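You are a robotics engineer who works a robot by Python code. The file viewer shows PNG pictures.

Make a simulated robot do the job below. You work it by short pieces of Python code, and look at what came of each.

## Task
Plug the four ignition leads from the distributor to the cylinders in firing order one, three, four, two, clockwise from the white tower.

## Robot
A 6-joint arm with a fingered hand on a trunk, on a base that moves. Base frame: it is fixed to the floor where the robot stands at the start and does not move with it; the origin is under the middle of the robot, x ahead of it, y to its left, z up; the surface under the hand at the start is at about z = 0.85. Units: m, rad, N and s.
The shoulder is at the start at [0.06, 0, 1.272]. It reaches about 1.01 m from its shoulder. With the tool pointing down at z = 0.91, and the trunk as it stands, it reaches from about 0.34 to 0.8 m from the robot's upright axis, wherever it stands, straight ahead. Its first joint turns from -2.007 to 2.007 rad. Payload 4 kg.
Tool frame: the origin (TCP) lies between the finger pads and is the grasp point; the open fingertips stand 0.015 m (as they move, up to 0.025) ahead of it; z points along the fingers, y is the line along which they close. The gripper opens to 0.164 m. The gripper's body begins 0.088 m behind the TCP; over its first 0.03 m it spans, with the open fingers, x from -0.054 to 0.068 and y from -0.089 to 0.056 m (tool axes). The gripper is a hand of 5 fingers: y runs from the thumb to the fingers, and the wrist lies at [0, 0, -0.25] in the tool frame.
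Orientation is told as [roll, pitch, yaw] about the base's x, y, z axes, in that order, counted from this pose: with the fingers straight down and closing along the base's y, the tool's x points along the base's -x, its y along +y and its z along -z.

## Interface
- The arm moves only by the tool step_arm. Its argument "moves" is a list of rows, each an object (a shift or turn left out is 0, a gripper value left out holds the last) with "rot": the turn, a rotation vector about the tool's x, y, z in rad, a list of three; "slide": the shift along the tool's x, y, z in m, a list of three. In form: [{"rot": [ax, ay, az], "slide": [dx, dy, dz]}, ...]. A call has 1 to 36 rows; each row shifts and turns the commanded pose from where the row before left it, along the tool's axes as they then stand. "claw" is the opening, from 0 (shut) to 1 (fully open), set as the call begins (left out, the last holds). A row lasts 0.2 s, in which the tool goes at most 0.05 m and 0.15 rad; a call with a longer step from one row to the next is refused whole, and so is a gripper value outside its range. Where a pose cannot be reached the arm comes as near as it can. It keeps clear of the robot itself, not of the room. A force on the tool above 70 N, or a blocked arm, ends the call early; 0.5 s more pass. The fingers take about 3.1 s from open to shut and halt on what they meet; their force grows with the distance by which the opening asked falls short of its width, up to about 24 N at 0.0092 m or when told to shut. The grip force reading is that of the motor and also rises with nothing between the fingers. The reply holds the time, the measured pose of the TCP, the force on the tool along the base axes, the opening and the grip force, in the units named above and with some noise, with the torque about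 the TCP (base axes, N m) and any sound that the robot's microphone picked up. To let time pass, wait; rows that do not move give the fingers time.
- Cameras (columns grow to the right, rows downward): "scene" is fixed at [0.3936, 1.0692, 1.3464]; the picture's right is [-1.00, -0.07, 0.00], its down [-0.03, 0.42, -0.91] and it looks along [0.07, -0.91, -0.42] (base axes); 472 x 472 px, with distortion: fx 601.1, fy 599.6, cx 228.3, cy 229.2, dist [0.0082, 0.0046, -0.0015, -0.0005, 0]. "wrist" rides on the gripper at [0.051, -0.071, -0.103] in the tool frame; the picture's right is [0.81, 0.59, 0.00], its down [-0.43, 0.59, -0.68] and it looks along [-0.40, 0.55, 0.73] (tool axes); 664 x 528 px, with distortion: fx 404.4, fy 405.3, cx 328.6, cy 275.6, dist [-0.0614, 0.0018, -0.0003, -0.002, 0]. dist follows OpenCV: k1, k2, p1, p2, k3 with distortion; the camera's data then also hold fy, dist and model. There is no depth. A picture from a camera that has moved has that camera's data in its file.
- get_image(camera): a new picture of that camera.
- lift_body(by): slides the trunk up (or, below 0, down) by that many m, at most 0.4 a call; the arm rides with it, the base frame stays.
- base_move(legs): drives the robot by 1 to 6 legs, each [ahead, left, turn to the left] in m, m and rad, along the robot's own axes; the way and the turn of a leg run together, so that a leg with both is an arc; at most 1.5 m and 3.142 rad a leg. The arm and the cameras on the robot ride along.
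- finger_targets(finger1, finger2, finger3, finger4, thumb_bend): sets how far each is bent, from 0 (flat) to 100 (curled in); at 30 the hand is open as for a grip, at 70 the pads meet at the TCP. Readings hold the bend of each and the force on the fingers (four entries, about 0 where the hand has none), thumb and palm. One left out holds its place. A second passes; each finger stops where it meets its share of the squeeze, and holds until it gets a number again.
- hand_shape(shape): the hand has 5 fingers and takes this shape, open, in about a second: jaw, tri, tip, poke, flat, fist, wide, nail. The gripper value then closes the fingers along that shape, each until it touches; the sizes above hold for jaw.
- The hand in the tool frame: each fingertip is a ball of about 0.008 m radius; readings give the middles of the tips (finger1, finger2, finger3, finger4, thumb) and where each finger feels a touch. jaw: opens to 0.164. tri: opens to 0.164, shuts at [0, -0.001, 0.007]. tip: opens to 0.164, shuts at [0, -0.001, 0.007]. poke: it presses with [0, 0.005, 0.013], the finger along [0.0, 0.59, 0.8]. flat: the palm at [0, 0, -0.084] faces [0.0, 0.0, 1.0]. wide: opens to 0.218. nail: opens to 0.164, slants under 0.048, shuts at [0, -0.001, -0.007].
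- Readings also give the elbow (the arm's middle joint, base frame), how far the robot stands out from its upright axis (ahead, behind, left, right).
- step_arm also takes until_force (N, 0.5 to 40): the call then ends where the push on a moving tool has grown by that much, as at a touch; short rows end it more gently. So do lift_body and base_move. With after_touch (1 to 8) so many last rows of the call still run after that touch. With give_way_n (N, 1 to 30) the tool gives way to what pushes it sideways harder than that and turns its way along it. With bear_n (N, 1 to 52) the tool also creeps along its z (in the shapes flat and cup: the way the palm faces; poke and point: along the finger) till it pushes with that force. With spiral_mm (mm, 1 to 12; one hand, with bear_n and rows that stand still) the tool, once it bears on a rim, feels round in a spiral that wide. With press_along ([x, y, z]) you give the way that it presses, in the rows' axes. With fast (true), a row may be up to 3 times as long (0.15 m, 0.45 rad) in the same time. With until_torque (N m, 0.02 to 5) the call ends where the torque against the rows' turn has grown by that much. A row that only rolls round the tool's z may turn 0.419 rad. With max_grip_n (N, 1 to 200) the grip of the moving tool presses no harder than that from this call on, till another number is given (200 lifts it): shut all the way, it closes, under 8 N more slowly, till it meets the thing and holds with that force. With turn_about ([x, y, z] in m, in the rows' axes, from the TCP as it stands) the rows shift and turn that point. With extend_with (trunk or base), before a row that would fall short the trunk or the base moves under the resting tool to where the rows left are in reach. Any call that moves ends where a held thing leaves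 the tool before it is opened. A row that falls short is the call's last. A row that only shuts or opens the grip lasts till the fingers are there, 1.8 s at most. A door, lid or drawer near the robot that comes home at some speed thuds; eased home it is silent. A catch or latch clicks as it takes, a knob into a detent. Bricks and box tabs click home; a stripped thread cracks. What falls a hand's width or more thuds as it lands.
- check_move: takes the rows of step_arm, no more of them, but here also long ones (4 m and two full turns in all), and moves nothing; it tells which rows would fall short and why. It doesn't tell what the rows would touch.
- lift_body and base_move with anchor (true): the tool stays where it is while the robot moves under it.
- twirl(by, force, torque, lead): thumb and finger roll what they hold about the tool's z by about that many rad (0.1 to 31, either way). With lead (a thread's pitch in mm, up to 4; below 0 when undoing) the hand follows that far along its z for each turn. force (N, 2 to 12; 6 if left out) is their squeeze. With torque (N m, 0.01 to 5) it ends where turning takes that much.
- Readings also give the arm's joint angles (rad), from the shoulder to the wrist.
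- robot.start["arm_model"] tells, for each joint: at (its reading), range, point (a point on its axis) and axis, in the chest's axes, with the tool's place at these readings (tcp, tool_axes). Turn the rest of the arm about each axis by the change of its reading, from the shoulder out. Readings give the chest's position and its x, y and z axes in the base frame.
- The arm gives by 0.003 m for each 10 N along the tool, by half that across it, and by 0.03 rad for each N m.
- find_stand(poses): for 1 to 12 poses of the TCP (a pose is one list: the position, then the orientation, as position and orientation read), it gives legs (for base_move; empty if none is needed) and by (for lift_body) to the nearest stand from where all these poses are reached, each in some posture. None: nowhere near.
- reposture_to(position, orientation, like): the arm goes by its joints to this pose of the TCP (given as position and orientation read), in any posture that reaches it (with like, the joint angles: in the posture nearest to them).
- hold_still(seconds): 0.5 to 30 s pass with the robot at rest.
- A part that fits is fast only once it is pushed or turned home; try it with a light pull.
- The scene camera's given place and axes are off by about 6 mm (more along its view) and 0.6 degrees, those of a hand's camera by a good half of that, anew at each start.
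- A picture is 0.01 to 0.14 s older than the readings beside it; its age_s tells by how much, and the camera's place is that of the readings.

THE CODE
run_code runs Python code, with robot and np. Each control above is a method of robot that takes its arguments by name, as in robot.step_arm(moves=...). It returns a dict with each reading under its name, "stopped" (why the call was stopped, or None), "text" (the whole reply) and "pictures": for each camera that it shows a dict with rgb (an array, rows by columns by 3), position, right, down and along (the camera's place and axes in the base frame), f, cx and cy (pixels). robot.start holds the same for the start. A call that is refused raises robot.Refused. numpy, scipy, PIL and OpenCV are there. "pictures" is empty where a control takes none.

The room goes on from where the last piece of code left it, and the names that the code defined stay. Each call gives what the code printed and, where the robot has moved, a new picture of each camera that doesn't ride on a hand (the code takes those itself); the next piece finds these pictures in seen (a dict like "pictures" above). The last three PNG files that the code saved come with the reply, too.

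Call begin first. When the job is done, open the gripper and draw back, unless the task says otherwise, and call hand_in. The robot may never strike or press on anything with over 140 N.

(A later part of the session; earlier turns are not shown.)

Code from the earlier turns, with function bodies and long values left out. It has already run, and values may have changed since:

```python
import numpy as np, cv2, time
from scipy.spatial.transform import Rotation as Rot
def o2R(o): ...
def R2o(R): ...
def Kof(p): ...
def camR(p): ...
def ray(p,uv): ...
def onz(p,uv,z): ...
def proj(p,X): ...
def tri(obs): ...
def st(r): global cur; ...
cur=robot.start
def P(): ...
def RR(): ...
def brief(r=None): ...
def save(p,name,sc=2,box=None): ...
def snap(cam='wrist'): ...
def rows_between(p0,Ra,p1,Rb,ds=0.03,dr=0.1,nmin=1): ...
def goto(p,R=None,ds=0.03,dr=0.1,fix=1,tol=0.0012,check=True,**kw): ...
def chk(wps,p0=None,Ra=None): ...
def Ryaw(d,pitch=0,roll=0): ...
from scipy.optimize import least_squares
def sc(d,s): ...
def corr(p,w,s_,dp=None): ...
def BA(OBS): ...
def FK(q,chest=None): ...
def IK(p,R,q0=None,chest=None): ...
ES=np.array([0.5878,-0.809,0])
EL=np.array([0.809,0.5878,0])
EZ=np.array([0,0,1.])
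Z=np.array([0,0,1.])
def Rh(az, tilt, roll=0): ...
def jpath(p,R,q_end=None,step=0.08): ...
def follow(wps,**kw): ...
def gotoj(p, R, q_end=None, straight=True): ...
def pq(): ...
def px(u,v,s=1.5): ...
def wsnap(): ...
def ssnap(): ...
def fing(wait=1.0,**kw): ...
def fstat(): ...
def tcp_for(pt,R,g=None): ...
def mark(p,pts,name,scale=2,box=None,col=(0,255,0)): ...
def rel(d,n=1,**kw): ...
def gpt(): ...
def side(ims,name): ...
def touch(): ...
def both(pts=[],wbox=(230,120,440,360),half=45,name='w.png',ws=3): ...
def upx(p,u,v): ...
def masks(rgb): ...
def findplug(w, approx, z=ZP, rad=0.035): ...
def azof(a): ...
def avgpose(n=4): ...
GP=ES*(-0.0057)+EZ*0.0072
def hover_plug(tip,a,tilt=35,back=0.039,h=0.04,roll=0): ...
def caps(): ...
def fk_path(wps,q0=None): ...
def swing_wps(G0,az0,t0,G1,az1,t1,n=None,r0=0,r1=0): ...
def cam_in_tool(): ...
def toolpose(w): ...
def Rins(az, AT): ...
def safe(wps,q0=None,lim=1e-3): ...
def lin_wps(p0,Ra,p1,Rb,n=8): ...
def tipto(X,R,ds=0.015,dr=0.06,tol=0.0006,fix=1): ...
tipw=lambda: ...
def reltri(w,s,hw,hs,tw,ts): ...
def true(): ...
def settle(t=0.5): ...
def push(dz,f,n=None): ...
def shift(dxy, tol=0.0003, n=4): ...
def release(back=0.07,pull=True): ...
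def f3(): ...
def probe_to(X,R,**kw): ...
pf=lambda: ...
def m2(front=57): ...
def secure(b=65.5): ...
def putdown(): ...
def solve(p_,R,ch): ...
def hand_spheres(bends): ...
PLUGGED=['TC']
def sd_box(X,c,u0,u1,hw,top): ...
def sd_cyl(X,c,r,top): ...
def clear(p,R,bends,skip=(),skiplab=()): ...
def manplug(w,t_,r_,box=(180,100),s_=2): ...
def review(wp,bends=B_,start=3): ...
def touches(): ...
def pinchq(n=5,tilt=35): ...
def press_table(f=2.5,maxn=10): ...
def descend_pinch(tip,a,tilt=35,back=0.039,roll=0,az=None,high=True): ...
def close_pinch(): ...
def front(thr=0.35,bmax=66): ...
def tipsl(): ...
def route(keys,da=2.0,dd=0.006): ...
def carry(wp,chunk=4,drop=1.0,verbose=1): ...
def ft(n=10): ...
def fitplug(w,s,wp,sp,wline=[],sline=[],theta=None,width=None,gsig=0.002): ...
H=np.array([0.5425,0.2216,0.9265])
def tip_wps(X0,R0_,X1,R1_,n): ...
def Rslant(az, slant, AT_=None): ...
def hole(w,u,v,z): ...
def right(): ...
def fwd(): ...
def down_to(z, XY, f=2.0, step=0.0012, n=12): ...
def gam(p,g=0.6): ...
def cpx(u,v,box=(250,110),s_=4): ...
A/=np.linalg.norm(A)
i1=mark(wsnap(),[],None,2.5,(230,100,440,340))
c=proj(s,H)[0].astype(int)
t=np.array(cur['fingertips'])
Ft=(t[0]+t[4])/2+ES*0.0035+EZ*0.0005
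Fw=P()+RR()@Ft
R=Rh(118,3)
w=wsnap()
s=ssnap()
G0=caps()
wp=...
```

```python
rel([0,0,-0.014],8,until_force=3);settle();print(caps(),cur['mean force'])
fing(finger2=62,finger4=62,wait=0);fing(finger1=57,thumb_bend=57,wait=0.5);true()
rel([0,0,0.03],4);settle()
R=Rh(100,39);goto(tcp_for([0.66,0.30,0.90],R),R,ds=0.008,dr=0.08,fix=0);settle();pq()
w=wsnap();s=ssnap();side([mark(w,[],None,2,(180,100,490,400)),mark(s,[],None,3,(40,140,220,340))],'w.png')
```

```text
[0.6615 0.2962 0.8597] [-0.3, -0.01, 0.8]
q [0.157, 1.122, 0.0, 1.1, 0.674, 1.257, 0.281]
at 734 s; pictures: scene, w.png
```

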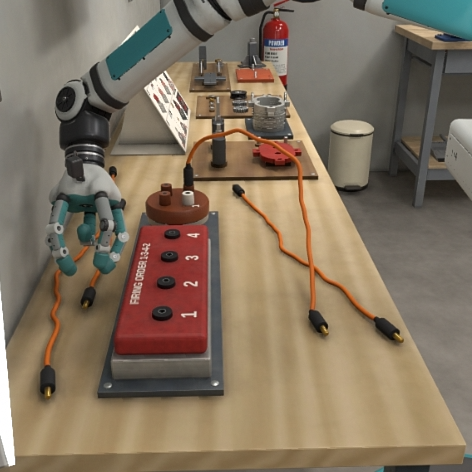

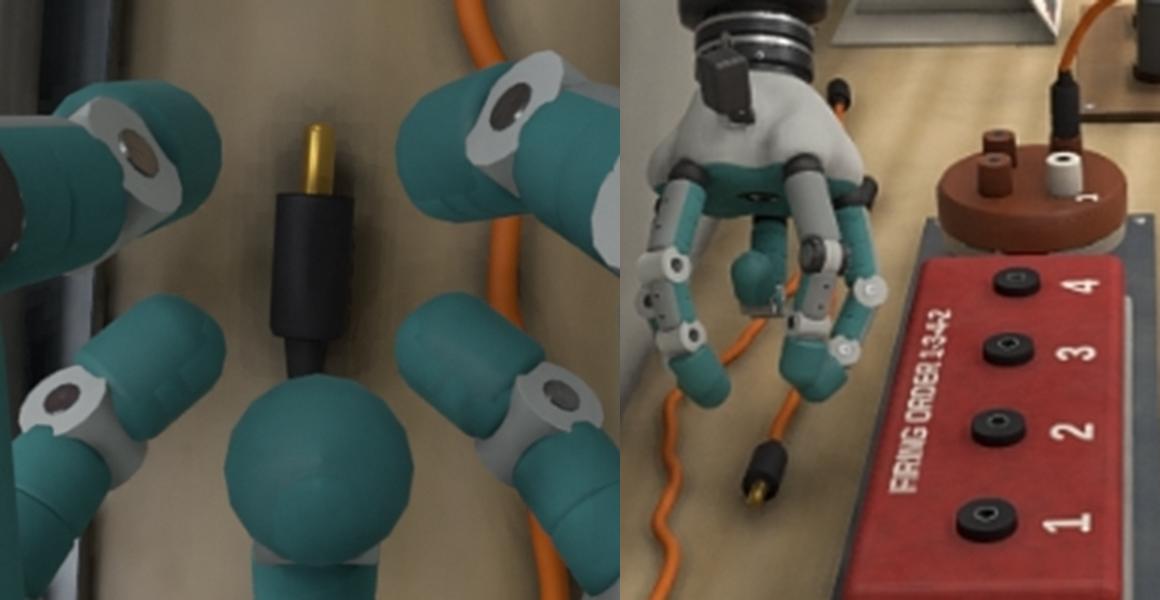

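```python
def descend_pinch(tip,a,tilt=39,back=0.037,roll=0,az=None,high=True,f=1.6):
    R=Rh(azof(a) if az is None else az,tilt,roll);G=tip-a*back
    if high:
        goto(tcp_for(G+[0,0,0.015],R),R,ds=0.01,fix=0,until_force=5);settle()
    goto(tcp_for(G+[0,0,0.005],R),R,ds=0.004,fix=0,until_force=5);settle()
    fing(finger2=63.5,finger4=63.5,wait=0);
    rel([0,0,-0.003],2);settle()
    for k in range(2):
        e=tcp_for(G,R)-P();print('xy err',np.round(e[:2]*1000,1))
        if np.linalg.norm(e[:2])<0.001: break
        rel([e[0]*0.8,e[1]*0.8,0]);settle()
    fing(finger2=65.3,finger4=65.3,wait=0);settle()
    press_table(f)
def secure(tilt=39):
    close_pinch()
    rel([0,0,0.005],3);fing(finger2=100,finger4=100,wait=0.5);rel([0,0,0.007],3);fing(finger2=100,finger4=100,wait=0.5);fstat();pinchq(3,tilt)
    i1=mark(wsnap(),[],None,2.5,(230,120,440,360))
    fing(finger1=61,thumb_bend=61,wait=1.0);fing(finger1=64,thumb_bend=64,wait=0.5);fing(finger1=65,thumb_bend=65,wait=0.5);fstat()
    fing(finger1=66,thumb_bend=66,wait=0.5);fstat();ft(3)
    side([i1,mark(wsnap(),[],None,2.5,(230,120,440,360))],'w.png')
tip,a=manplug(w,(320,125),(309,339))
descend_pinch(tip,a);secure()
```

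```text
[0.6541 0.3459 0.8587] 97.13273282950011 len 0.04872273954046251
xy err [-2.5 -0.3]
xy err [0.5 1.6]
press [0.66   0.3105 0.8584] [0.0, 0.4, 0.1, 4.2, 0.0, 0.0] [-0.76, -0.07, 4.44]
bend [56.0, 68.0, 100.0, 67.0, 56.0] ff [0.0, 6.3, 0.1, 6.9, 0.0, 0.0] tips(s,l,z)mm [[28.8, 20.9, 7.1], [-2.0, 13.2, 6.1], [21.5, 1.0, -46.9], [-3.0, -15.5, 6.4], [30.3, -22.0, 6.1]]
[-0.01, -0.63, 0.49]
bend [56.0, 69.0, 100.0, 67.0, 56.0] ff [0.0, 7.4, 0.0, 7.3, 0.0, 0.0] tips(s,l,z)mm [[28.8, 20.9, 7.1], [-0.4, 13.2, 5.2], [21.5, 1.0, -46.9], [-2.8, -15.4, 5.8], [30.3, -22.0, 6.1]]
[0.35, -0.21, 0.29]
bend [56.0, 69.0, 100.0, 68.0, 56.0] ff [0.0, 9.0, 0.0, 8.9, 0.1, 0.0] tips(s,l,z)mm [[28.8, 20.9, 7.1], [-0.4, 13.2, 5.2], [21.5, 1.0, -46.9], [-2.3, -14.5, 4.3], [30.3, -22.0, 6.1]]
contact down f2,f4, sep, z2,z4 (mm) [ 4.2  5.  18.   5.1  5.1] [0.0, 8.9, 0.0, 8.9, 0.0, 0.0]
bend [66.0, 68.0, 100.0, 68.0, 65.0] ff [1.6, 9.8, 0.0, 7.6, 4.1, 0.0] tips(s,l,z)mm [[13.7, 11.0, 6.1], [-2.1, 13.5, 5.8], [21.5, 1.0, -46.9], [-4.7, -14.3, 5.1], [12.2, -9.0, 5.4]]
bend [66.0, 68.0, 100.0, 67.0, 66.0] ff [4.2, 7.4, 0.0, 8.4, 2.2, 0.0] tips(s,l,z)mm [[13.0, 9.5, 8.8], [-2.1, 13.5, 5.8], [21.5, 1.0, -46.9], [-4.7, -14.3, 5.1], [12.8, -8.4, 6.3]]
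F [-0.0933 -0.0833 -0.1767] T [-0.0033  0.0067  0.0033] sdT [0.0189 0.0094 0.0125]
contacts s,l,z [[10.1, 5.3, 10.9], [-2.8, 8.2, 5.9], [nan, nan, nan], [-3.5, -8.6, 4.7], [10.1, -4.9, 9.7]]
at 762 s; pictures: scene, w.png
```

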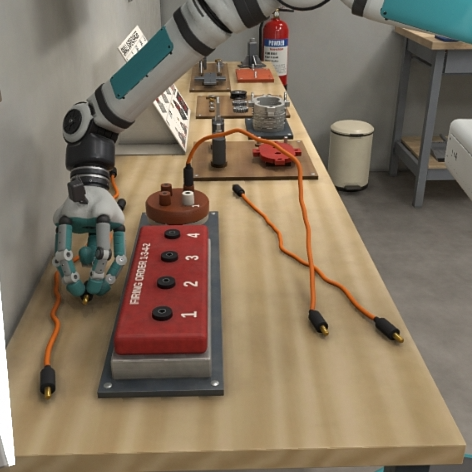

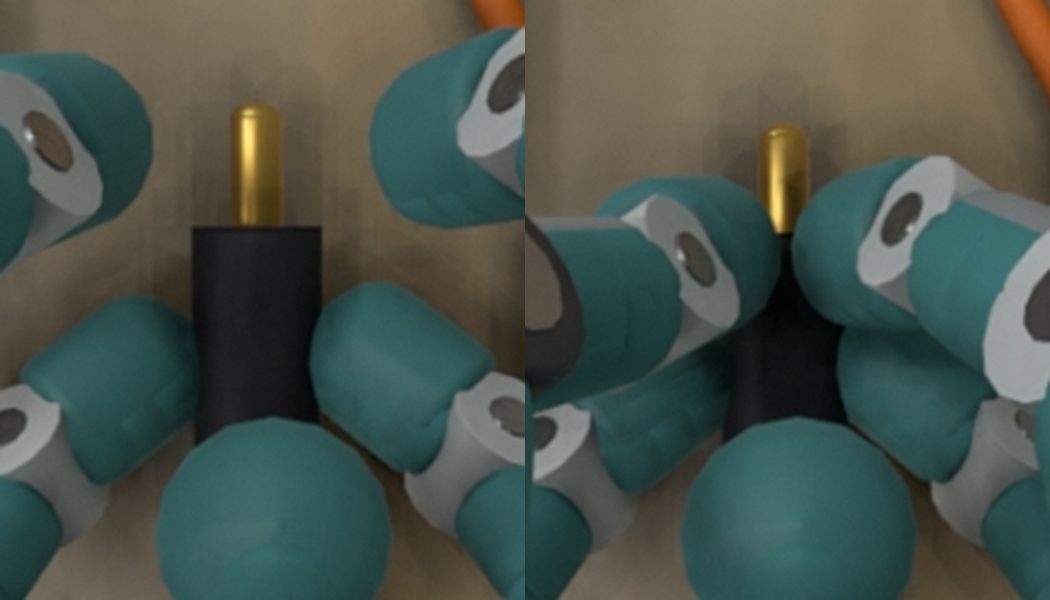

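```python
G0=caps()
wp=route([(G0,97,39),([0.655,0.315,0.955],98,36),([0.54,0.315,0.96],114,32)],dd=0.007)
review(wp);ok=carry(wp,chunk=5,drop=0.8)
if ok:
    wp=route([(caps(),114,32),([0.54,0.28,0.975],116,5),([0.542,0.228,0.985],122,-42)],dd=0.006)
    review(wp);ok=carry(wp,chunk=4,drop=0.8)
ft(4)
w,s=both([H],wbox=(270,60,400,280),ws=3.27,half=30)
```

```text
[[0.1422 1.1341 1.1438 0.7131 1.178  0.2878]
 [0.1336 1.0612 1.1829 0.6875 1.1909 0.3191]
 [0.1249 0.9936 1.2108 0.6608 1.2095 0.3534]
 [0.1183 0.9245 1.2934 0.6298 1.209  0.3201]
 [0.1117 0.8545 1.4119 0.595  1.1906 0.2446]
 [0.1034 0.7868 1.5253 0.5592 1.169  0.1737]]
min j6 1.149310108743935 max step 0.025163320894672436
{'cover': (8.7, 'f4.1'), 'c3': (23.0, 'f4.tip')}
0 [0.656 0.312 0.906] [4.4, 7.5, 0.0, 8.3, 2.4] z [6.1, 6.0] sep 27.8 l -0.4
5 [0.655 0.313 0.937] [4.3, 7.3, 0.0, 8.3, 2.4] z [6.5, 5.6] sep 27.8 l -0.4
10 [0.642 0.316 0.959] [3.5, 7.5, 0.1, 8.2, 2.4] z [5.6, 5.9] sep 27.8 l -0.4
15 [0.606 0.315 0.96 ] [0.0, 8.0, 0.0, 6.9, 2.5] z [6.0, 4.6] sep 28.5 l -0.0
20 [0.573 0.313 0.961] [0.3, 9.0, 0.1, 7.0, 2.9] z [6.5, 4.7] sep 28.5 l -0.0
25 [0.54  0.317 0.961] [0.3, 9.0, 0.1, 7.0, 2.8] z [5.8, 4.6] sep 28.5 l -0.0
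[[ 0.0883  0.7196  1.6213  0.5054  1.1287  0.1373]
 [ 0.0403  0.6289  1.701   0.3439  0.9909  0.2508]
 [-0.0152  0.5536  1.7797  0.1443  0.8639  0.4102]
 [-0.081   0.5015  1.8576 -0.1132  0.7528  0.6301]
 [-0.1492  0.4721  1.9338 -0.4387  0.6811  0.9262]
 [-0.2148  0.4681  2.0048 -0.8083  0.6738  1.2765]
 [-0.2731  0.4931  2.066  -1.1567  0.7417  1.6159]]
min j6 0.6679321909563847 max step 0.06239154007902892
{}
0 [0.54  0.308 0.968] [0.2, 8.9, 0.0, 7.0, 2.8] z [5.9, 4.7] sep 28.5 l -0.0
4 [0.542 0.295 0.971] [0.2, 8.7, 0.1, 6.8, 2.8] z [6.4, 5.0] sep 28.5 l -0.0
8 [0.54  0.287 0.975] [0.2, 8.7, 0.0, 7.0, 2.7] z [6.4, 5.1] sep 28.5 l -0.0
12 [0.54  0.276 0.979] [0.3, 8.6, 0.0, 7.0, 2.9] z [5.9, 4.8] sep 28.5 l -0.0
16 [0.541 0.27  0.979] [0.3, 8.7, 0.0, 6.8, 2.8] z [6.2, 5.0] sep 28.5 l -0.0
20 [0.541 0.258 0.981] [0.3, 8.6, 0.1, 6.9, 2.7] z [6.2, 5.5] sep 28.5 l -0.0
24 [0.541 0.251 0.982] [0.3, 8.4, 0.0, 6.8, 2.7] z [6.1, 5.0] sep 28.5 l -0.0
28 [0.543 0.241 0.984] [0.3, 8.6, 0.0, 6.8, 3.1] z [5.7, 4.7] sep 28.5 l -0.0
32 [0.542 0.232 0.985] [0.4, 8.4, 0.0, 6.8, 3.1] z [5.5, 5.7] sep 28.5 l -0.0
36 [0.542 0.228 0.987] [0.4, 8.4, 0.1, 6.8, 3.1] z [5.7, 5.2] sep 28.5 l -0.0
F [-0.095   0.0175 -0.51  ] T [0.05   0.0225 0.0025] sdT [0.0187 0.0043 0.0286]
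contacts s,l,z [[10.4, 6.6, 11.9], [-2.9, 8.0, 6.1], [nan, nan, nan], [-3.8, -8.4, 4.6], [9.1, -4.3, 7.8]]
at 790 s; pictures: scene, w.png
```

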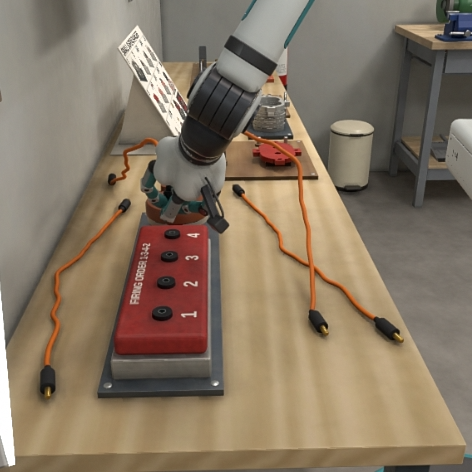

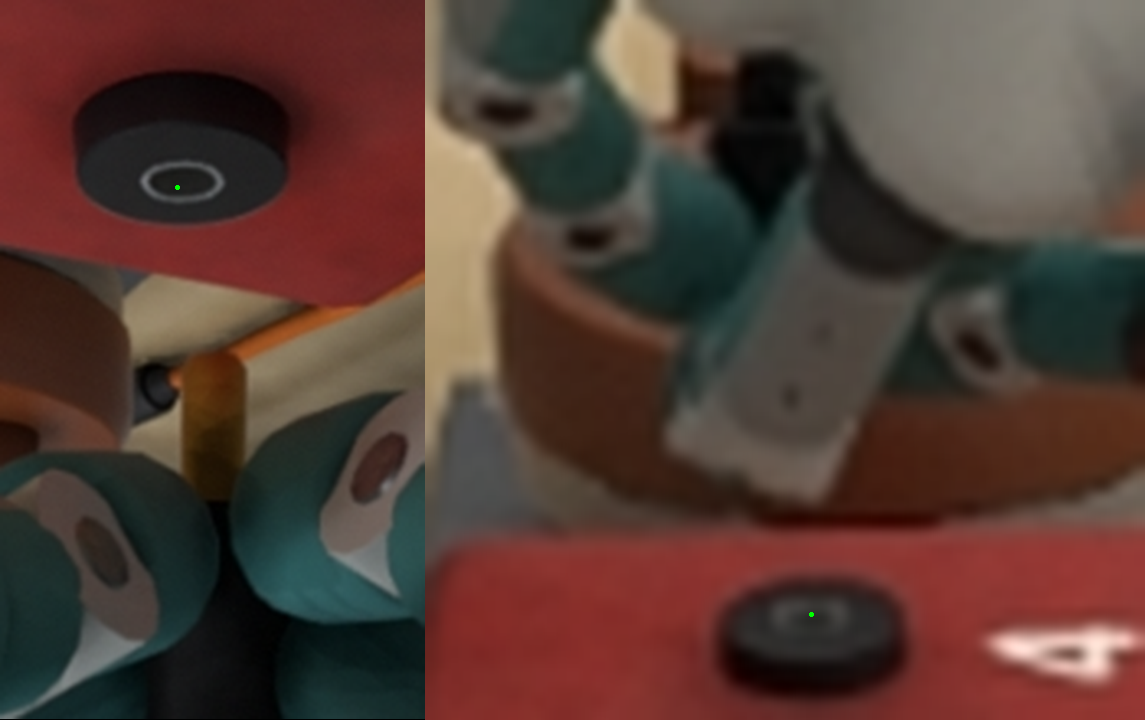

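```python
BAS=np.array([ES,EL,EZ])
def contacts(n=4):
    C=[]
    for i in range(n):
        st(robot.hold_still(seconds=0.5));C.append([t if t is not None else [np.nan]*3 for t in touches()])
    true();return np.nanmean(C,0)
def circ(c,a,r,n=48):
    u=np.cross(a,EL);u/=np.linalg.norm(u);v=np.cross(a,u);t=np.linspace(0,2*np.pi,n,endpoint=False)
    return c+r*(np.outer(np.cos(t),u)+np.outer(np.sin(t),v))
def fitw(w,tip_uv,face_uv,mid_uv,C,off=0.0023,LPin=0.0165,th0=None):
    # tip_uv: top of the pin's outline; face_uv: where the body's near edge crosses the pin; mid_uv: a point on the body's centre line
    p0,R=toolpose(w);M=(C[1]+C[3])/2
    def geo(x): return x[:3],np.cos(x[4])*(np.cos(x[3])*ES+np.sin(x[3])*EZ)+np.sin(x[4])*EL
    pj=lambda X:proj(w,p0+np.atleast_2d(X)@R.T)
    def f(x):
        t,a=geo(x);dn=np.cross(a,EL);dn*=np.sign(dn@EZ)
        tipv=min(pj(circ(t,a,0.0024))[:,1].min(),pj(circ(t-a*0.0012,a,0.0035))[:,1].min())
        fe=pj(t-a*LPin-dn*0.009)[0]
        e=pj([t,t-a*0.05]);n=np.array([e[0,1]-e[1,1],e[1,0]-e[0,0]]);n/=np.linalg.norm(n)
        g=M-t;g=g-a*(g@a)
        r=[(tipv-upx(w,*tip_uv)[1])/0.4,(fe[1]-upx(w,*face_uv)[1])/0.4]+[(upx(w,*uv)-e[0])@n/0.5 for uv in (tip_uv,face_uv,mid_uv)]+[(-g@dn-off)/0.001]
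        if th0: r.append((np.degrees(x[3])-th0[0])/th0[1])
        return np.array(r)
    a0=np.cos(.65)*ES+np.sin(.65)*EZ
    o=least_squares(f,np.r_[GP+a0*0.037,0.65,0],x_scale=[.001]*3+[.03,.03]);t,a=geo(o.x)
    print('tip(s,l,z)mm',np.round(BAS@t*1000,1),'theta,phi',np.round(np.degrees(o.x[3:]),1),'pinch from tip',round((t-M)@a*1000,1),'res',np.round(o.fun,1));return t,a
C=contacts();TT,AT=fitw(w,(215,349),(214,501),(212,690),C)
R=Rins(122,AT);print(clear(H-R@TT,R,[66,67,100,67,66])[:3],clear(H-[0,0,0.0165]-R@TT,R,[66,67,100,67,66])[:3])
settle();wp=tip_wps(tipw(),RR(),H+[0,0,0.006],R,10);carry(wp,chunk=4,drop=0.6)
w,s=both([H,tipw()],wbox=(280,90,400,290),ws=3.6,half=30)
```

```text
tip(s,l,z)mm [22.9  1.1 29.1] theta,phi [38.5  0.6] pinch from tip 35.1 res [-0.   0.   0.1 -0.1  0.1  0. ]
[(9.4, 'c4', 'f1.tip'), (14.4, 'c3', 'f1.1'), (14.8, 'cover', 'f1.tip')] [(-4.5, 'c4', 'f1.tip'), (-1.8, 'c3', 'f1.1'), (-1.7, 'cover', 'f1.tip')]
0 [0.542 0.227 0.979] [0.4, 8.4, 0.1, 6.8, 3.0] z [5.6, 5.2] sep 28.5 l -0.0
4 [0.543 0.224 0.972] [0.4, 8.4, 0.0, 6.6, 3.1] z [6.2, 5.3] sep 28.5 l -0.0
8 [0.541 0.221 0.968] [0.4, 8.5, 0.0, 6.7, 3.2] z [5.9, 5.2] sep 28.5 l -0.0
at 797 s; pictures: scene, w.png
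```

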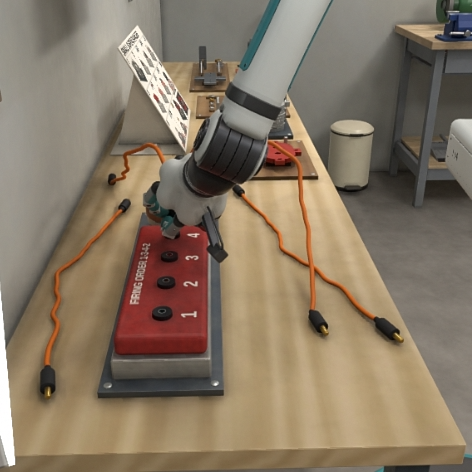

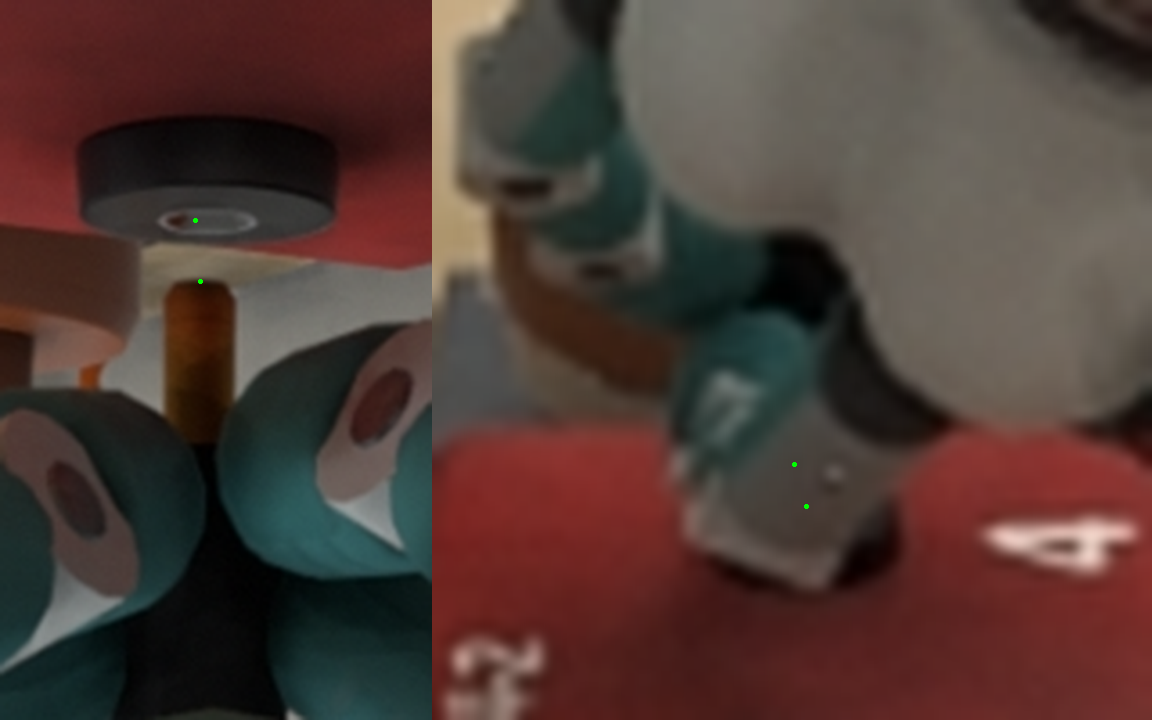

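```python
zh=0.9268
X0=H+right()*0.0011+fwd()*0.0008
print(shift(X0[:2],tol=0.0005,n=3)-X0)
down_to(zh-0.005,X0,f=1.5)
w,s=both([],wbox=(290,110,390,230),ws=6,half=10);mark(gam(w),[],'w.png',6,(280,110,400,240))
```

```text
[-0.0009 -0.0016  0.0059]
depth -5.3 xy [ 0.2 -0.3] F [-0.01, -0.16, -0.28] [0.4, 8.4, 0.0, 6.8, 3.2] []
depth -4.9 xy [-1.   1.1] F [-0.09, -0.12, -0.32] [0.4, 8.4, 0.0, 6.7, 3.1] []
depth -4.1 xy [-0.1 -0. ] F [-0.27, 0.12, -0.51] [0.4, 8.4, 0.0, 6.7, 3.2] []
depth -2.2 xy [0.2 0. ] F [0.05, -0.26, -0.46] [0.4, 8.4, 0.0, 6.7, 3.1] []
depth -1.6 xy [ 0.3 -0.3] F [-0.11, -0.08, -0.38] [0.3, 8.3, 0.1, 6.7, 3.2] []
depth 0.9 xy [-0.6 -0.8] F [-0.28, 0.01, -0.47] [0.4, 8.4, 0.0, 6.7, 3.2] []
depth 1.2 xy [-0.4  1.6] F [0.2, -0.68, -0.01] [0.3, 8.5, 0.0, 6.8, 3.1] []
depth 2.8 xy [1.  0.4] F [0.39, -0.28, -0.11] [1.5, 8.8, 0.0, 7.2, 2.3] []
depth 4.0 xy [1.  0.8] F [0.69, 0.18, 1.09] [1.1, 8.1, 0.1, 8.1, 0.7] []
depth 5.3 xy [-0.7 -0.2] F [1.08, 0.58, 2.43] [1.3, 9.1, 0.0, 8.5, 0.4] []
at 811 s; pictures: scene, w.png
```

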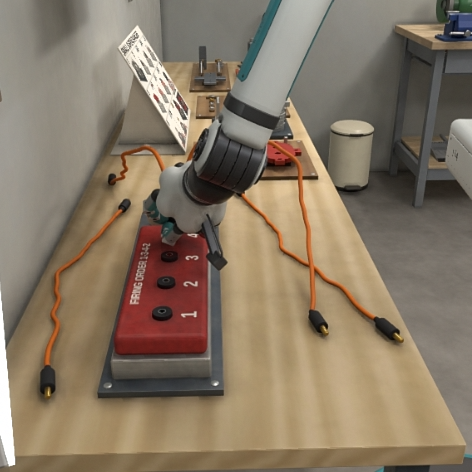

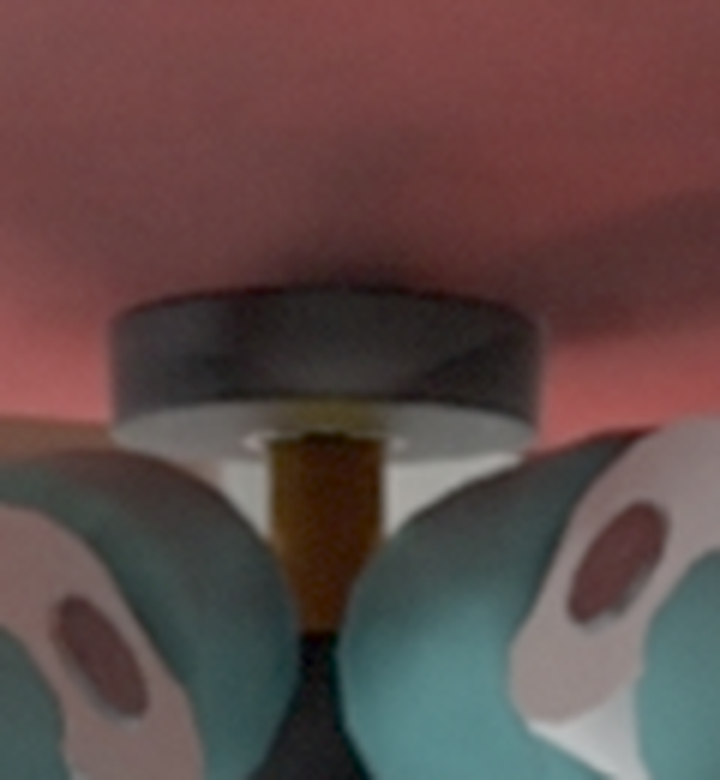

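```python
def heard(r): return [l for l in r['text'].split('\n') if l.startswith('heard')]
def drive(XY,zmin,fmax,step=0.002,n=14):
    for i in range(n):
        t=tipw();e=np.r_[(np.array(XY[:2])-t[:2]),0];e=e*0.6 if np.linalg.norm(e)>0.0005 else e*0
        r=rel(e+[0,0,-step]);snd=heard(r);settle();snd+=heard(cur);F=cur['mean force']
        print('depth',round((zh-tipw()[2])*1000,1),'xy',np.round((tipw()[:2]-XY[:2])*1000,1),'F',F,cur['finger forces'][:5],snd)
        if any('snap' in x for x in snd): return True
        if F[2]>fmax or tipw()[2]<zmin or min(cur['finger forces'][1],cur['finger forces'][3])<4: return False
X1=X0+[0.0006,0.0003,0]
drive(X1,zh-0.0095,8)
fing(finger1=64.5,thumb_bend=64.5,wait=0.5);true()
def tiltup(deg):
    global TT,AT
    T0=tipw();A0=RR()@AT;G=caps();g=RR().T@(G-P());R=Rot.from_rotvec(right()*np.radians(deg)*np.sign(np.cross(right(),RR()@EZ)@-Z)).as_matrix()@RR()
    goto(G-R@g,R,dr=0.03,fix=0);settle();TT=R.T@(T0-(G-R@g));AT=R.T@A0;print('tilted',cur['mean force'],cur['finger forces'],tipw()-T0)
tiltup(9)
snapd=drive(X1,zh-0.021,17)
mark(gam(wsnap()),[],'w.png',5,(270,130,410,280))
```

```text
depth 8.0 xy [-1.  -1.5] F [-0.12, 0.41, 2.82] [0.9, 9.9, 0.0, 7.4, 3.8] []
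depth 9.4 xy [-1.1  0.3] F [0.2, -0.17, 4.95] [0.3, 9.1, 0.0, 8.8, 0.7] []
depth 10.1 xy [0.1 0. ] F [-1.02, -0.03, 6.5] [0.0, 10.0, 0.0, 9.3, 2.2] []
tilted [-0.39, 0.32, 5.1] [0.1, 8.5, 0.0, 9.1, 0.0, 0.0] [ 0.0014 -0.0002 -0.0014]
depth 12.0 xy [ 0.3 -1.6] F [1.25, 0.16, 7.08] [0.0, 10.3, 0.0, 9.7, 0.0] []
depth 14.2 xy [1.4 0.2] F [0.01, -0.64, 8.23] [0.0, 9.6, 0.0, 10.3, 0.0] []
depth 14.3 xy [-1.3  1.5] F [-0.72, 0.07, 10.59] [0.0, 9.8, 0.0, 10.7, 0.1] []
depth 15.0 xy [1.  1.2] F [-0.79, 1.48, 12.29] [0.1, 10.5, 0.1, 11.0, 0.0] []
depth 15.0 xy [-0.4  1.2] F [-1.37, 2.42, 15.05] [0.0, 11.8, 0.0, 11.6, 0.1] []
depth 16.8 xy [-0.7 -0.1] F [-1.41, 3.54, 17.23] [0.0, 12.4, 0.0, 11.8, 0.1] []
at 825 s; pictures: scene, w.png
```

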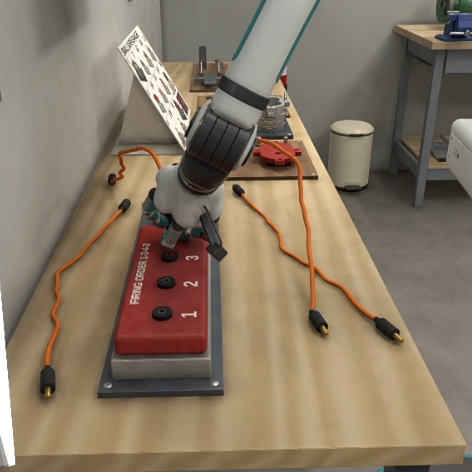

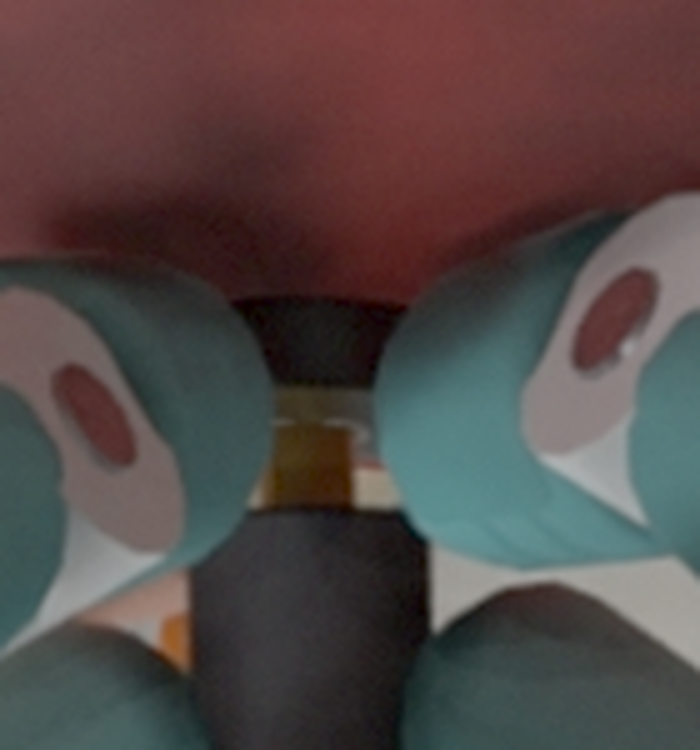

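```python
def drive2(fmax,step=0.0015,n=14,zmin=None):
    for i in range(n):
        F=np.array(cur['mean force']);lat=np.linalg.norm(F[:2])
        e=np.r_[np.clip(F[:2]*0.0006,-0.002,0.002),0] if lat>0.7 else np.zeros(3)
        dz=0 if (lat>1.8 or F[2]>fmax) else -step
        if dz==0 and lat<=0.7: print('force limit');return False
        r=rel(e+[0,0,dz]);snd=heard(r);settle();snd+=heard(cur)
        print('depth',round((zh-tipw()[2])*1000,1),'xy',np.round(tipw()[:2],4),'F',cur['mean force'],cur['finger forces'][:5],snd)
        if any('snap' in x for x in snd): return True
        if (zmin and tipw()[2]<zmin) or min(cur['finger forces'][1],cur['finger forces'][3])<4: return False
snapd=drive2(19,n=6)
mark(gam(wsnap()),[],'w.png',5,(270,130,410,280))
```

```text
depth 16.9 xy [0.5458 0.2227] F [-1.6, 2.61, 17.24] [0.0, 11.9, 0.1, 12.0, 0.0] []
depth 18.4 xy [0.5433 0.2237] F [0.94, 0.49, 14.27] [0.6, 11.3, 0.1, 10.5, 0.3] []
depth 18.7 xy [0.5435 0.224 ] F [-0.37, -0.66, 15.06] [0.7, 10.7, 0.0, 11.1, 0.8] []
depth 20.6 xy [0.543  0.2235] F [0.54, -0.44, 14.68] [4.5, 9.0, 0.0, 9.1, 1.5] ['heard: snap']
at 829 s; pictures: scene, w.png
```

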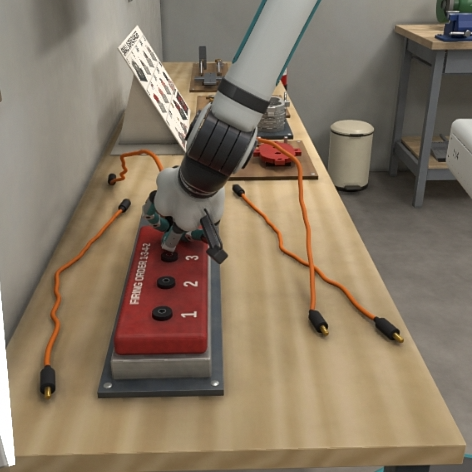

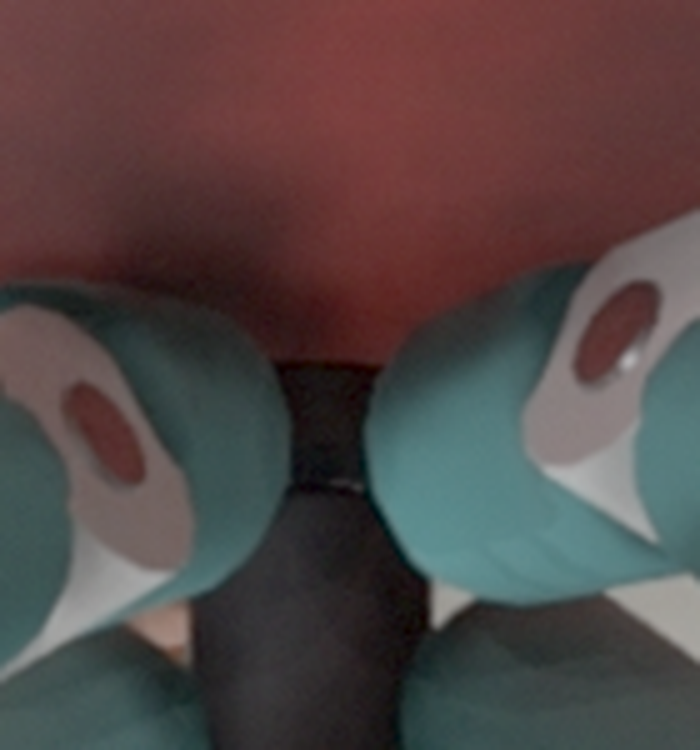

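```python
def release(back=0.07,openb=(61,61),pull=1.2):
    for i in range(12):
        F=np.array(cur['mean force'])
        if F[2]<-pull: break
        rel(np.r_[np.clip(F[:2]*0.0004,-0.0015,0.0015),0.003 if F[2]>6 else 0.0015]);settle()
    print('pull',cur['mean force'],heard(cur))
    i1=mark(gam(wsnap()),[],None,3.5,(270,130,410,280))
    fing(finger2=openb[0],finger4=openb[1],wait=0.5);true()
    d=-RR()[:,2]
    r=rel(-fwd()*0.016+[0,0,0.006],4,until_force=6);print(r['stopped'])
    r=rel(d*back,7,until_force=6);print(r['stopped']);settle()
    return i1
i1=release();PLUGGED.append('c4')
w=wsnap();side([i1,mark(gam(w,0.8),[],None,1.2)],'w.png')
```

```text
pull [0.08, -1.48, -2.9] []
None
None
at 842 s; pictures: scene, w.png
```

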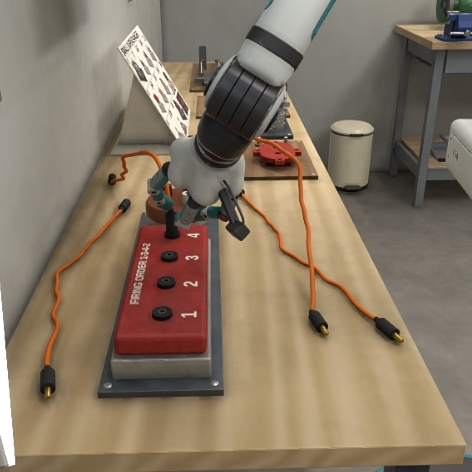

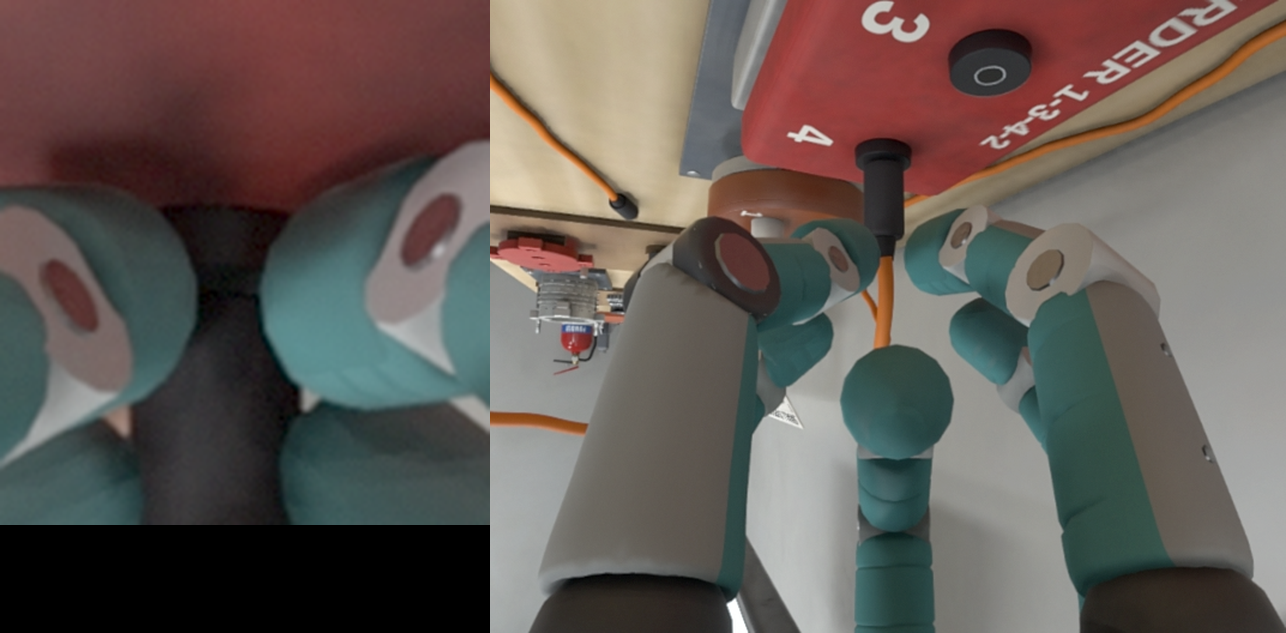

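```python
fing(finger1=57,thumb_bend=57,wait=0)
true();wp=route([(caps(),122,-42),([0.52,0.36,1.06],118,-25),([0.62,0.48,1.04],102,20),([0.648,0.495,0.97],100,39)],da=5,dd=0.02)
review(wp,[57,61,100,61,57],start=0);follow(wp);settle();pq()
w=wsnap();s=ssnap();side([mark(w,[],None,2,(180,100,490,400)),mark(s,[],None,3,(40,120,240,320))],'w.png')
```

```text
[[-0.4077  0.4105  2.0828 -1.0031  0.8351  1.5755]
 [-0.4257  0.3731  1.9732 -0.7159  0.8843  1.347 ]
 [-0.4103  0.3966  1.8264 -0.4442  0.9486  1.1599]
 [-0.3444  0.504   1.6344 -0.1442  1.0037  0.9881]
 [-0.284   0.6179  1.4638  0.1306  1.0641  0.8702]
 [-0.2327  0.7333  1.3205  0.3923  1.1108  0.7864]
 [-0.1553  0.8993  1.2448  0.6759  1.1202  0.5734]]
min j6 0.835094014182738 max step 0.10667095722230946
{'wall': (9.0, 'wrist')}
q [-0.133, 0.953, 0.0, 1.222, 0.768, 1.131, 0.501]
at 848 s; pictures: scene, w.png
```

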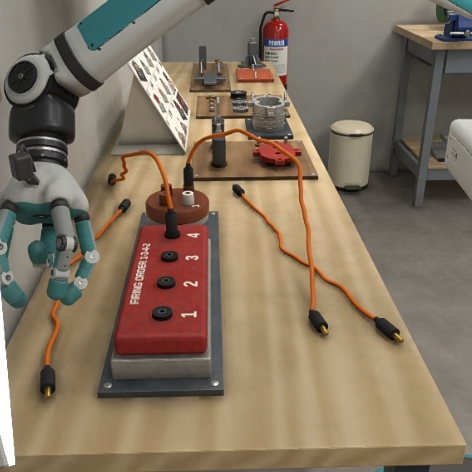

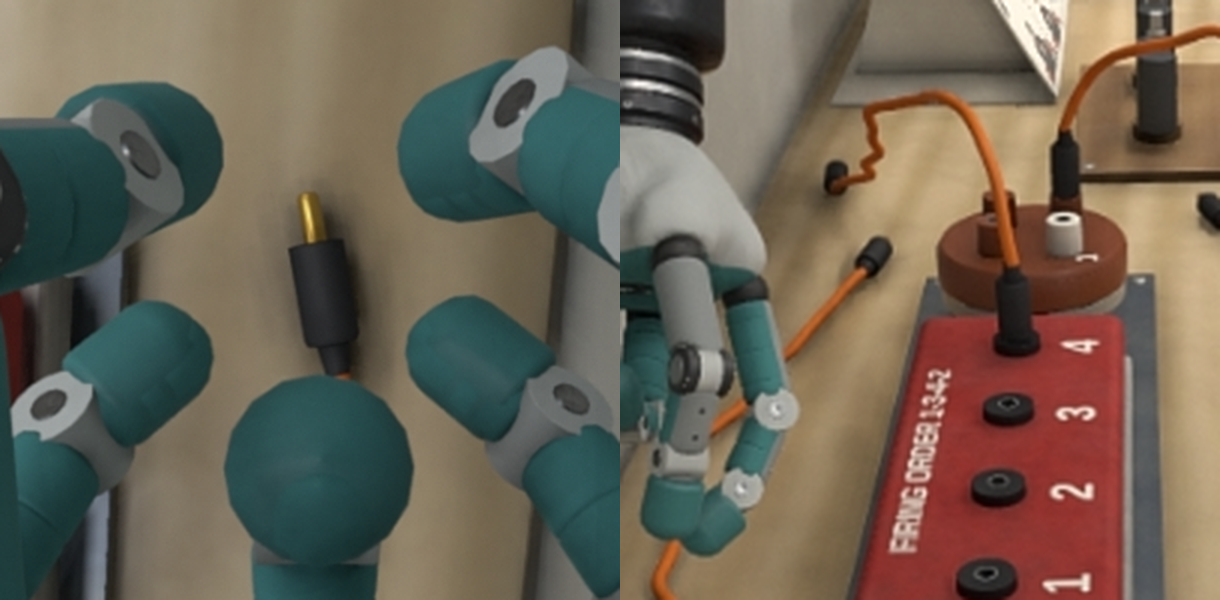

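```python
tip,a=manplug(w,(308,193),(333,343))
R=Rh(104,39);print(clear(tcp_for(tip-a*0.037,R),R,[57,63.5,100,63.5,57])[:4])
goto(tcp_for(tip-a*0.037+[0,0,0.04],R),R,ds=0.012,fix=0,until_force=5);settle()
w=wsnap();s=ssnap();side([mark(w,[tip,tip-a*0.049],None,2,(180,100,490,400)),mark(s,[],None,3,(0,100,200,300))],'w.png')
```

```text
[0.645  0.5347 0.8587] 109.33788961429607 len 0.04812624231804562
[(-11.7, 'wall', 'wrist'), (-2.1, 'table', 'f4.tip'), (22.8, 'plate', 'f4.1'), (28.8, 'cover', 'f4.1')]
at 852 s; pictures: scene, w.png
```

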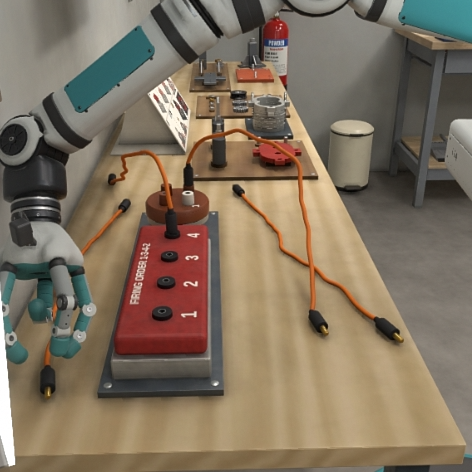

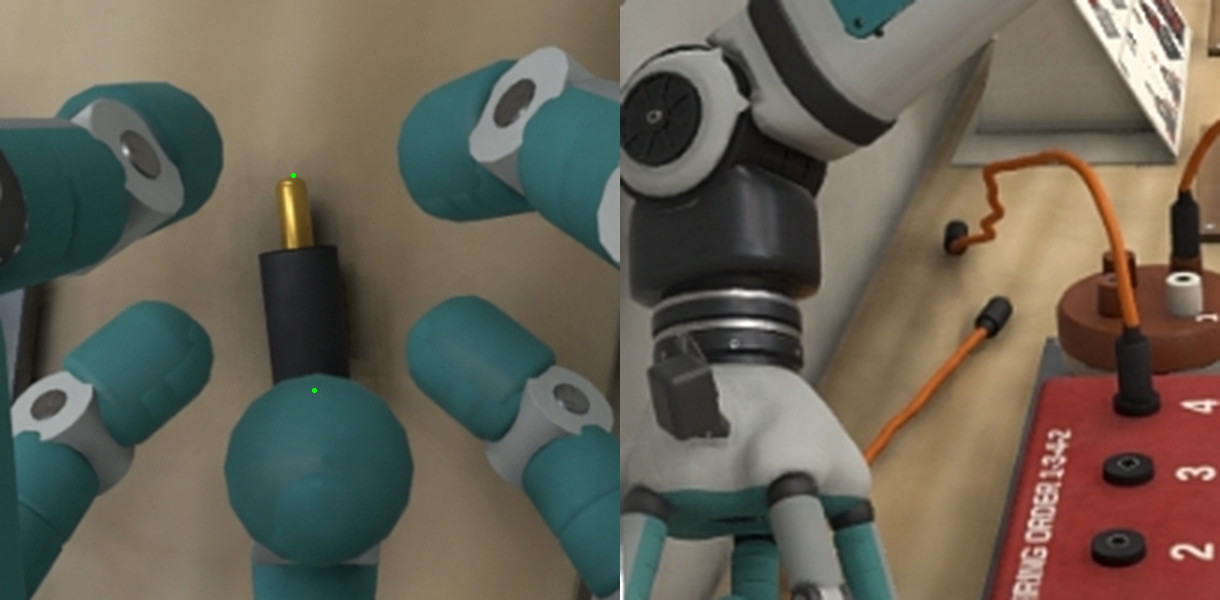

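```python
tip,a=manplug(w,(290,180),(307,352))
descend_pinch(tip,a,az=103.5,back=0.0385);secure()
```

```text
[0.6445 0.5335 0.8587] 109.29463661032527 len 0.03908414874212258
xy err [ 0.3 -1.6]
xy err [-0.4 -1. ]
press [0.6579 0.4977 0.8581] [0.0, 1.9, 0.0, 2.2, 0.1, 0.0] [0.46, 0.74, 3.11]
bend [56.0, 67.0, 100.0, 67.0, 56.0] ff [0.0, 5.0, 0.0, 4.8, 0.1, 0.0] tips(s,l,z)mm [[29.2, 21.6, 6.2], [-5.2, 14.1, 5.9], [21.5, 1.0, -46.9], [-2.4, -14.9, 4.9], [29.8, -21.3, 7.3]]
[0.07, 0.07, 0.29]
bend [56.0, 67.0, 100.0, 68.0, 56.0] ff [0.0, 7.1, 0.1, 7.4, 0.1, 0.0] tips(s,l,z)mm [[29.2, 21.6, 6.2], [-3.9, 14.4, 5.2], [21.5, 1.0, -46.9], [-2.1, -14.0, 5.4], [29.8, -21.3, 7.3]]
[-0.02, -0.37, -0.07]
bend [56.0, 67.0, 100.0, 70.0, 56.0] ff [0.0, 8.0, 0.0, 8.0, 0.0, 0.0] tips(s,l,z)mm [[29.2, 21.6, 6.2], [-4.1, 14.7, 5.9], [21.5, 1.0, -46.9], [1.0, -11.7, 2.5], [29.8, -21.3, 7.3]]
contact down f2,f4, sep, z2,z4 (mm) [ 7.   2.4 17.6  6.   3. ] [0.0, 8.0, 0.0, 8.0, 0.1, 0.0]
bend [65.0, 67.0, 100.0, 69.0, 65.0] ff [2.8, 6.3, 0.0, 8.0, 0.0, 0.1] tips(s,l,z)mm [[13.4, 10.3, 6.4], [-5.8, 14.8, 4.8], [21.5, 1.0, -46.9], [-1.2, -12.6, 3.6], [15.8, -11.8, 6.5]]
bend [66.0, 67.0, 100.0, 69.0, 66.0] ff [2.9, 6.2, 0.0, 8.3, 0.0, 0.1] tips(s,l,z)mm [[13.4, 10.3, 6.4], [-4.3, 14.5, 5.8], [21.5, 1.0, -46.9], [-0.9, -13.0, 4.5], [13.6, -9.8, 6.3]]
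F [ 0.09    0.1833 -0.4467] T [0.01   0.0067 0.    ] sdT [0.0141 0.0094 0.0082]
contacts s,l,z [[12.0, 4.6, 12.1], [-5.8, 9.0, 5.8], [nan, nan, nan], [-0.5, -7.4, 4.9], [nan, nan, nan]]
at 881 s; pictures: scene, w.png
```

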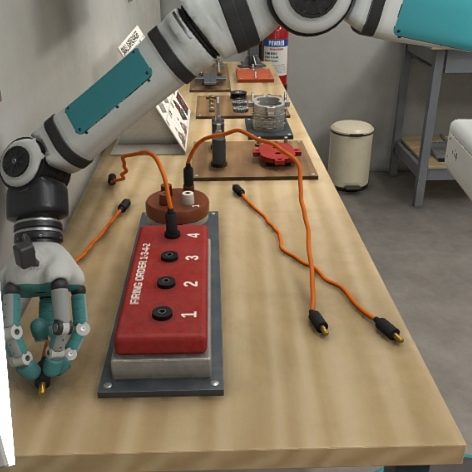

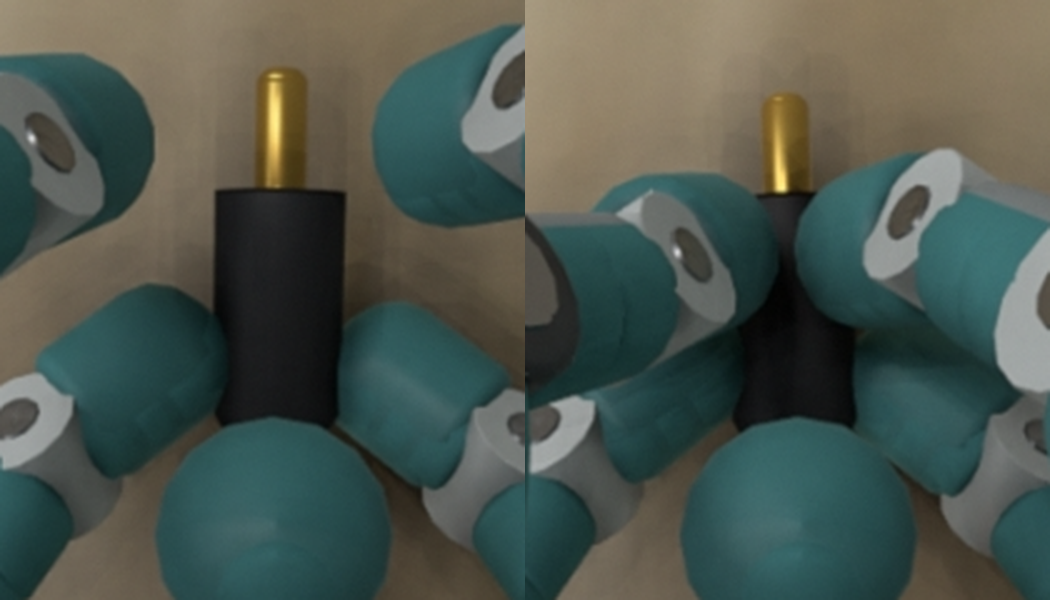

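```python
R=Rh(99,39);G=caps();goto(tcp_for([0.649,G[1],0.867],R),R,ds=0.003,dr=0.03,fix=0);settle()
fing(finger1=57,thumb_bend=57,wait=0.5)
rel([0,0,-0.010],8,until_force=2.5);settle();print(caps(),cur['mean force'])
fing(finger2=62,finger4=62,wait=0.5);true();rel([0,0,0.025],4);settle()
w=wsnap();mark(w,[],'w.png',2,(180,100,490,400))
```

```text
[0.6471 0.4995 0.8609] [-0.11, -0.04, -0.2]
at 890 s; pictures: scene, w.png
```

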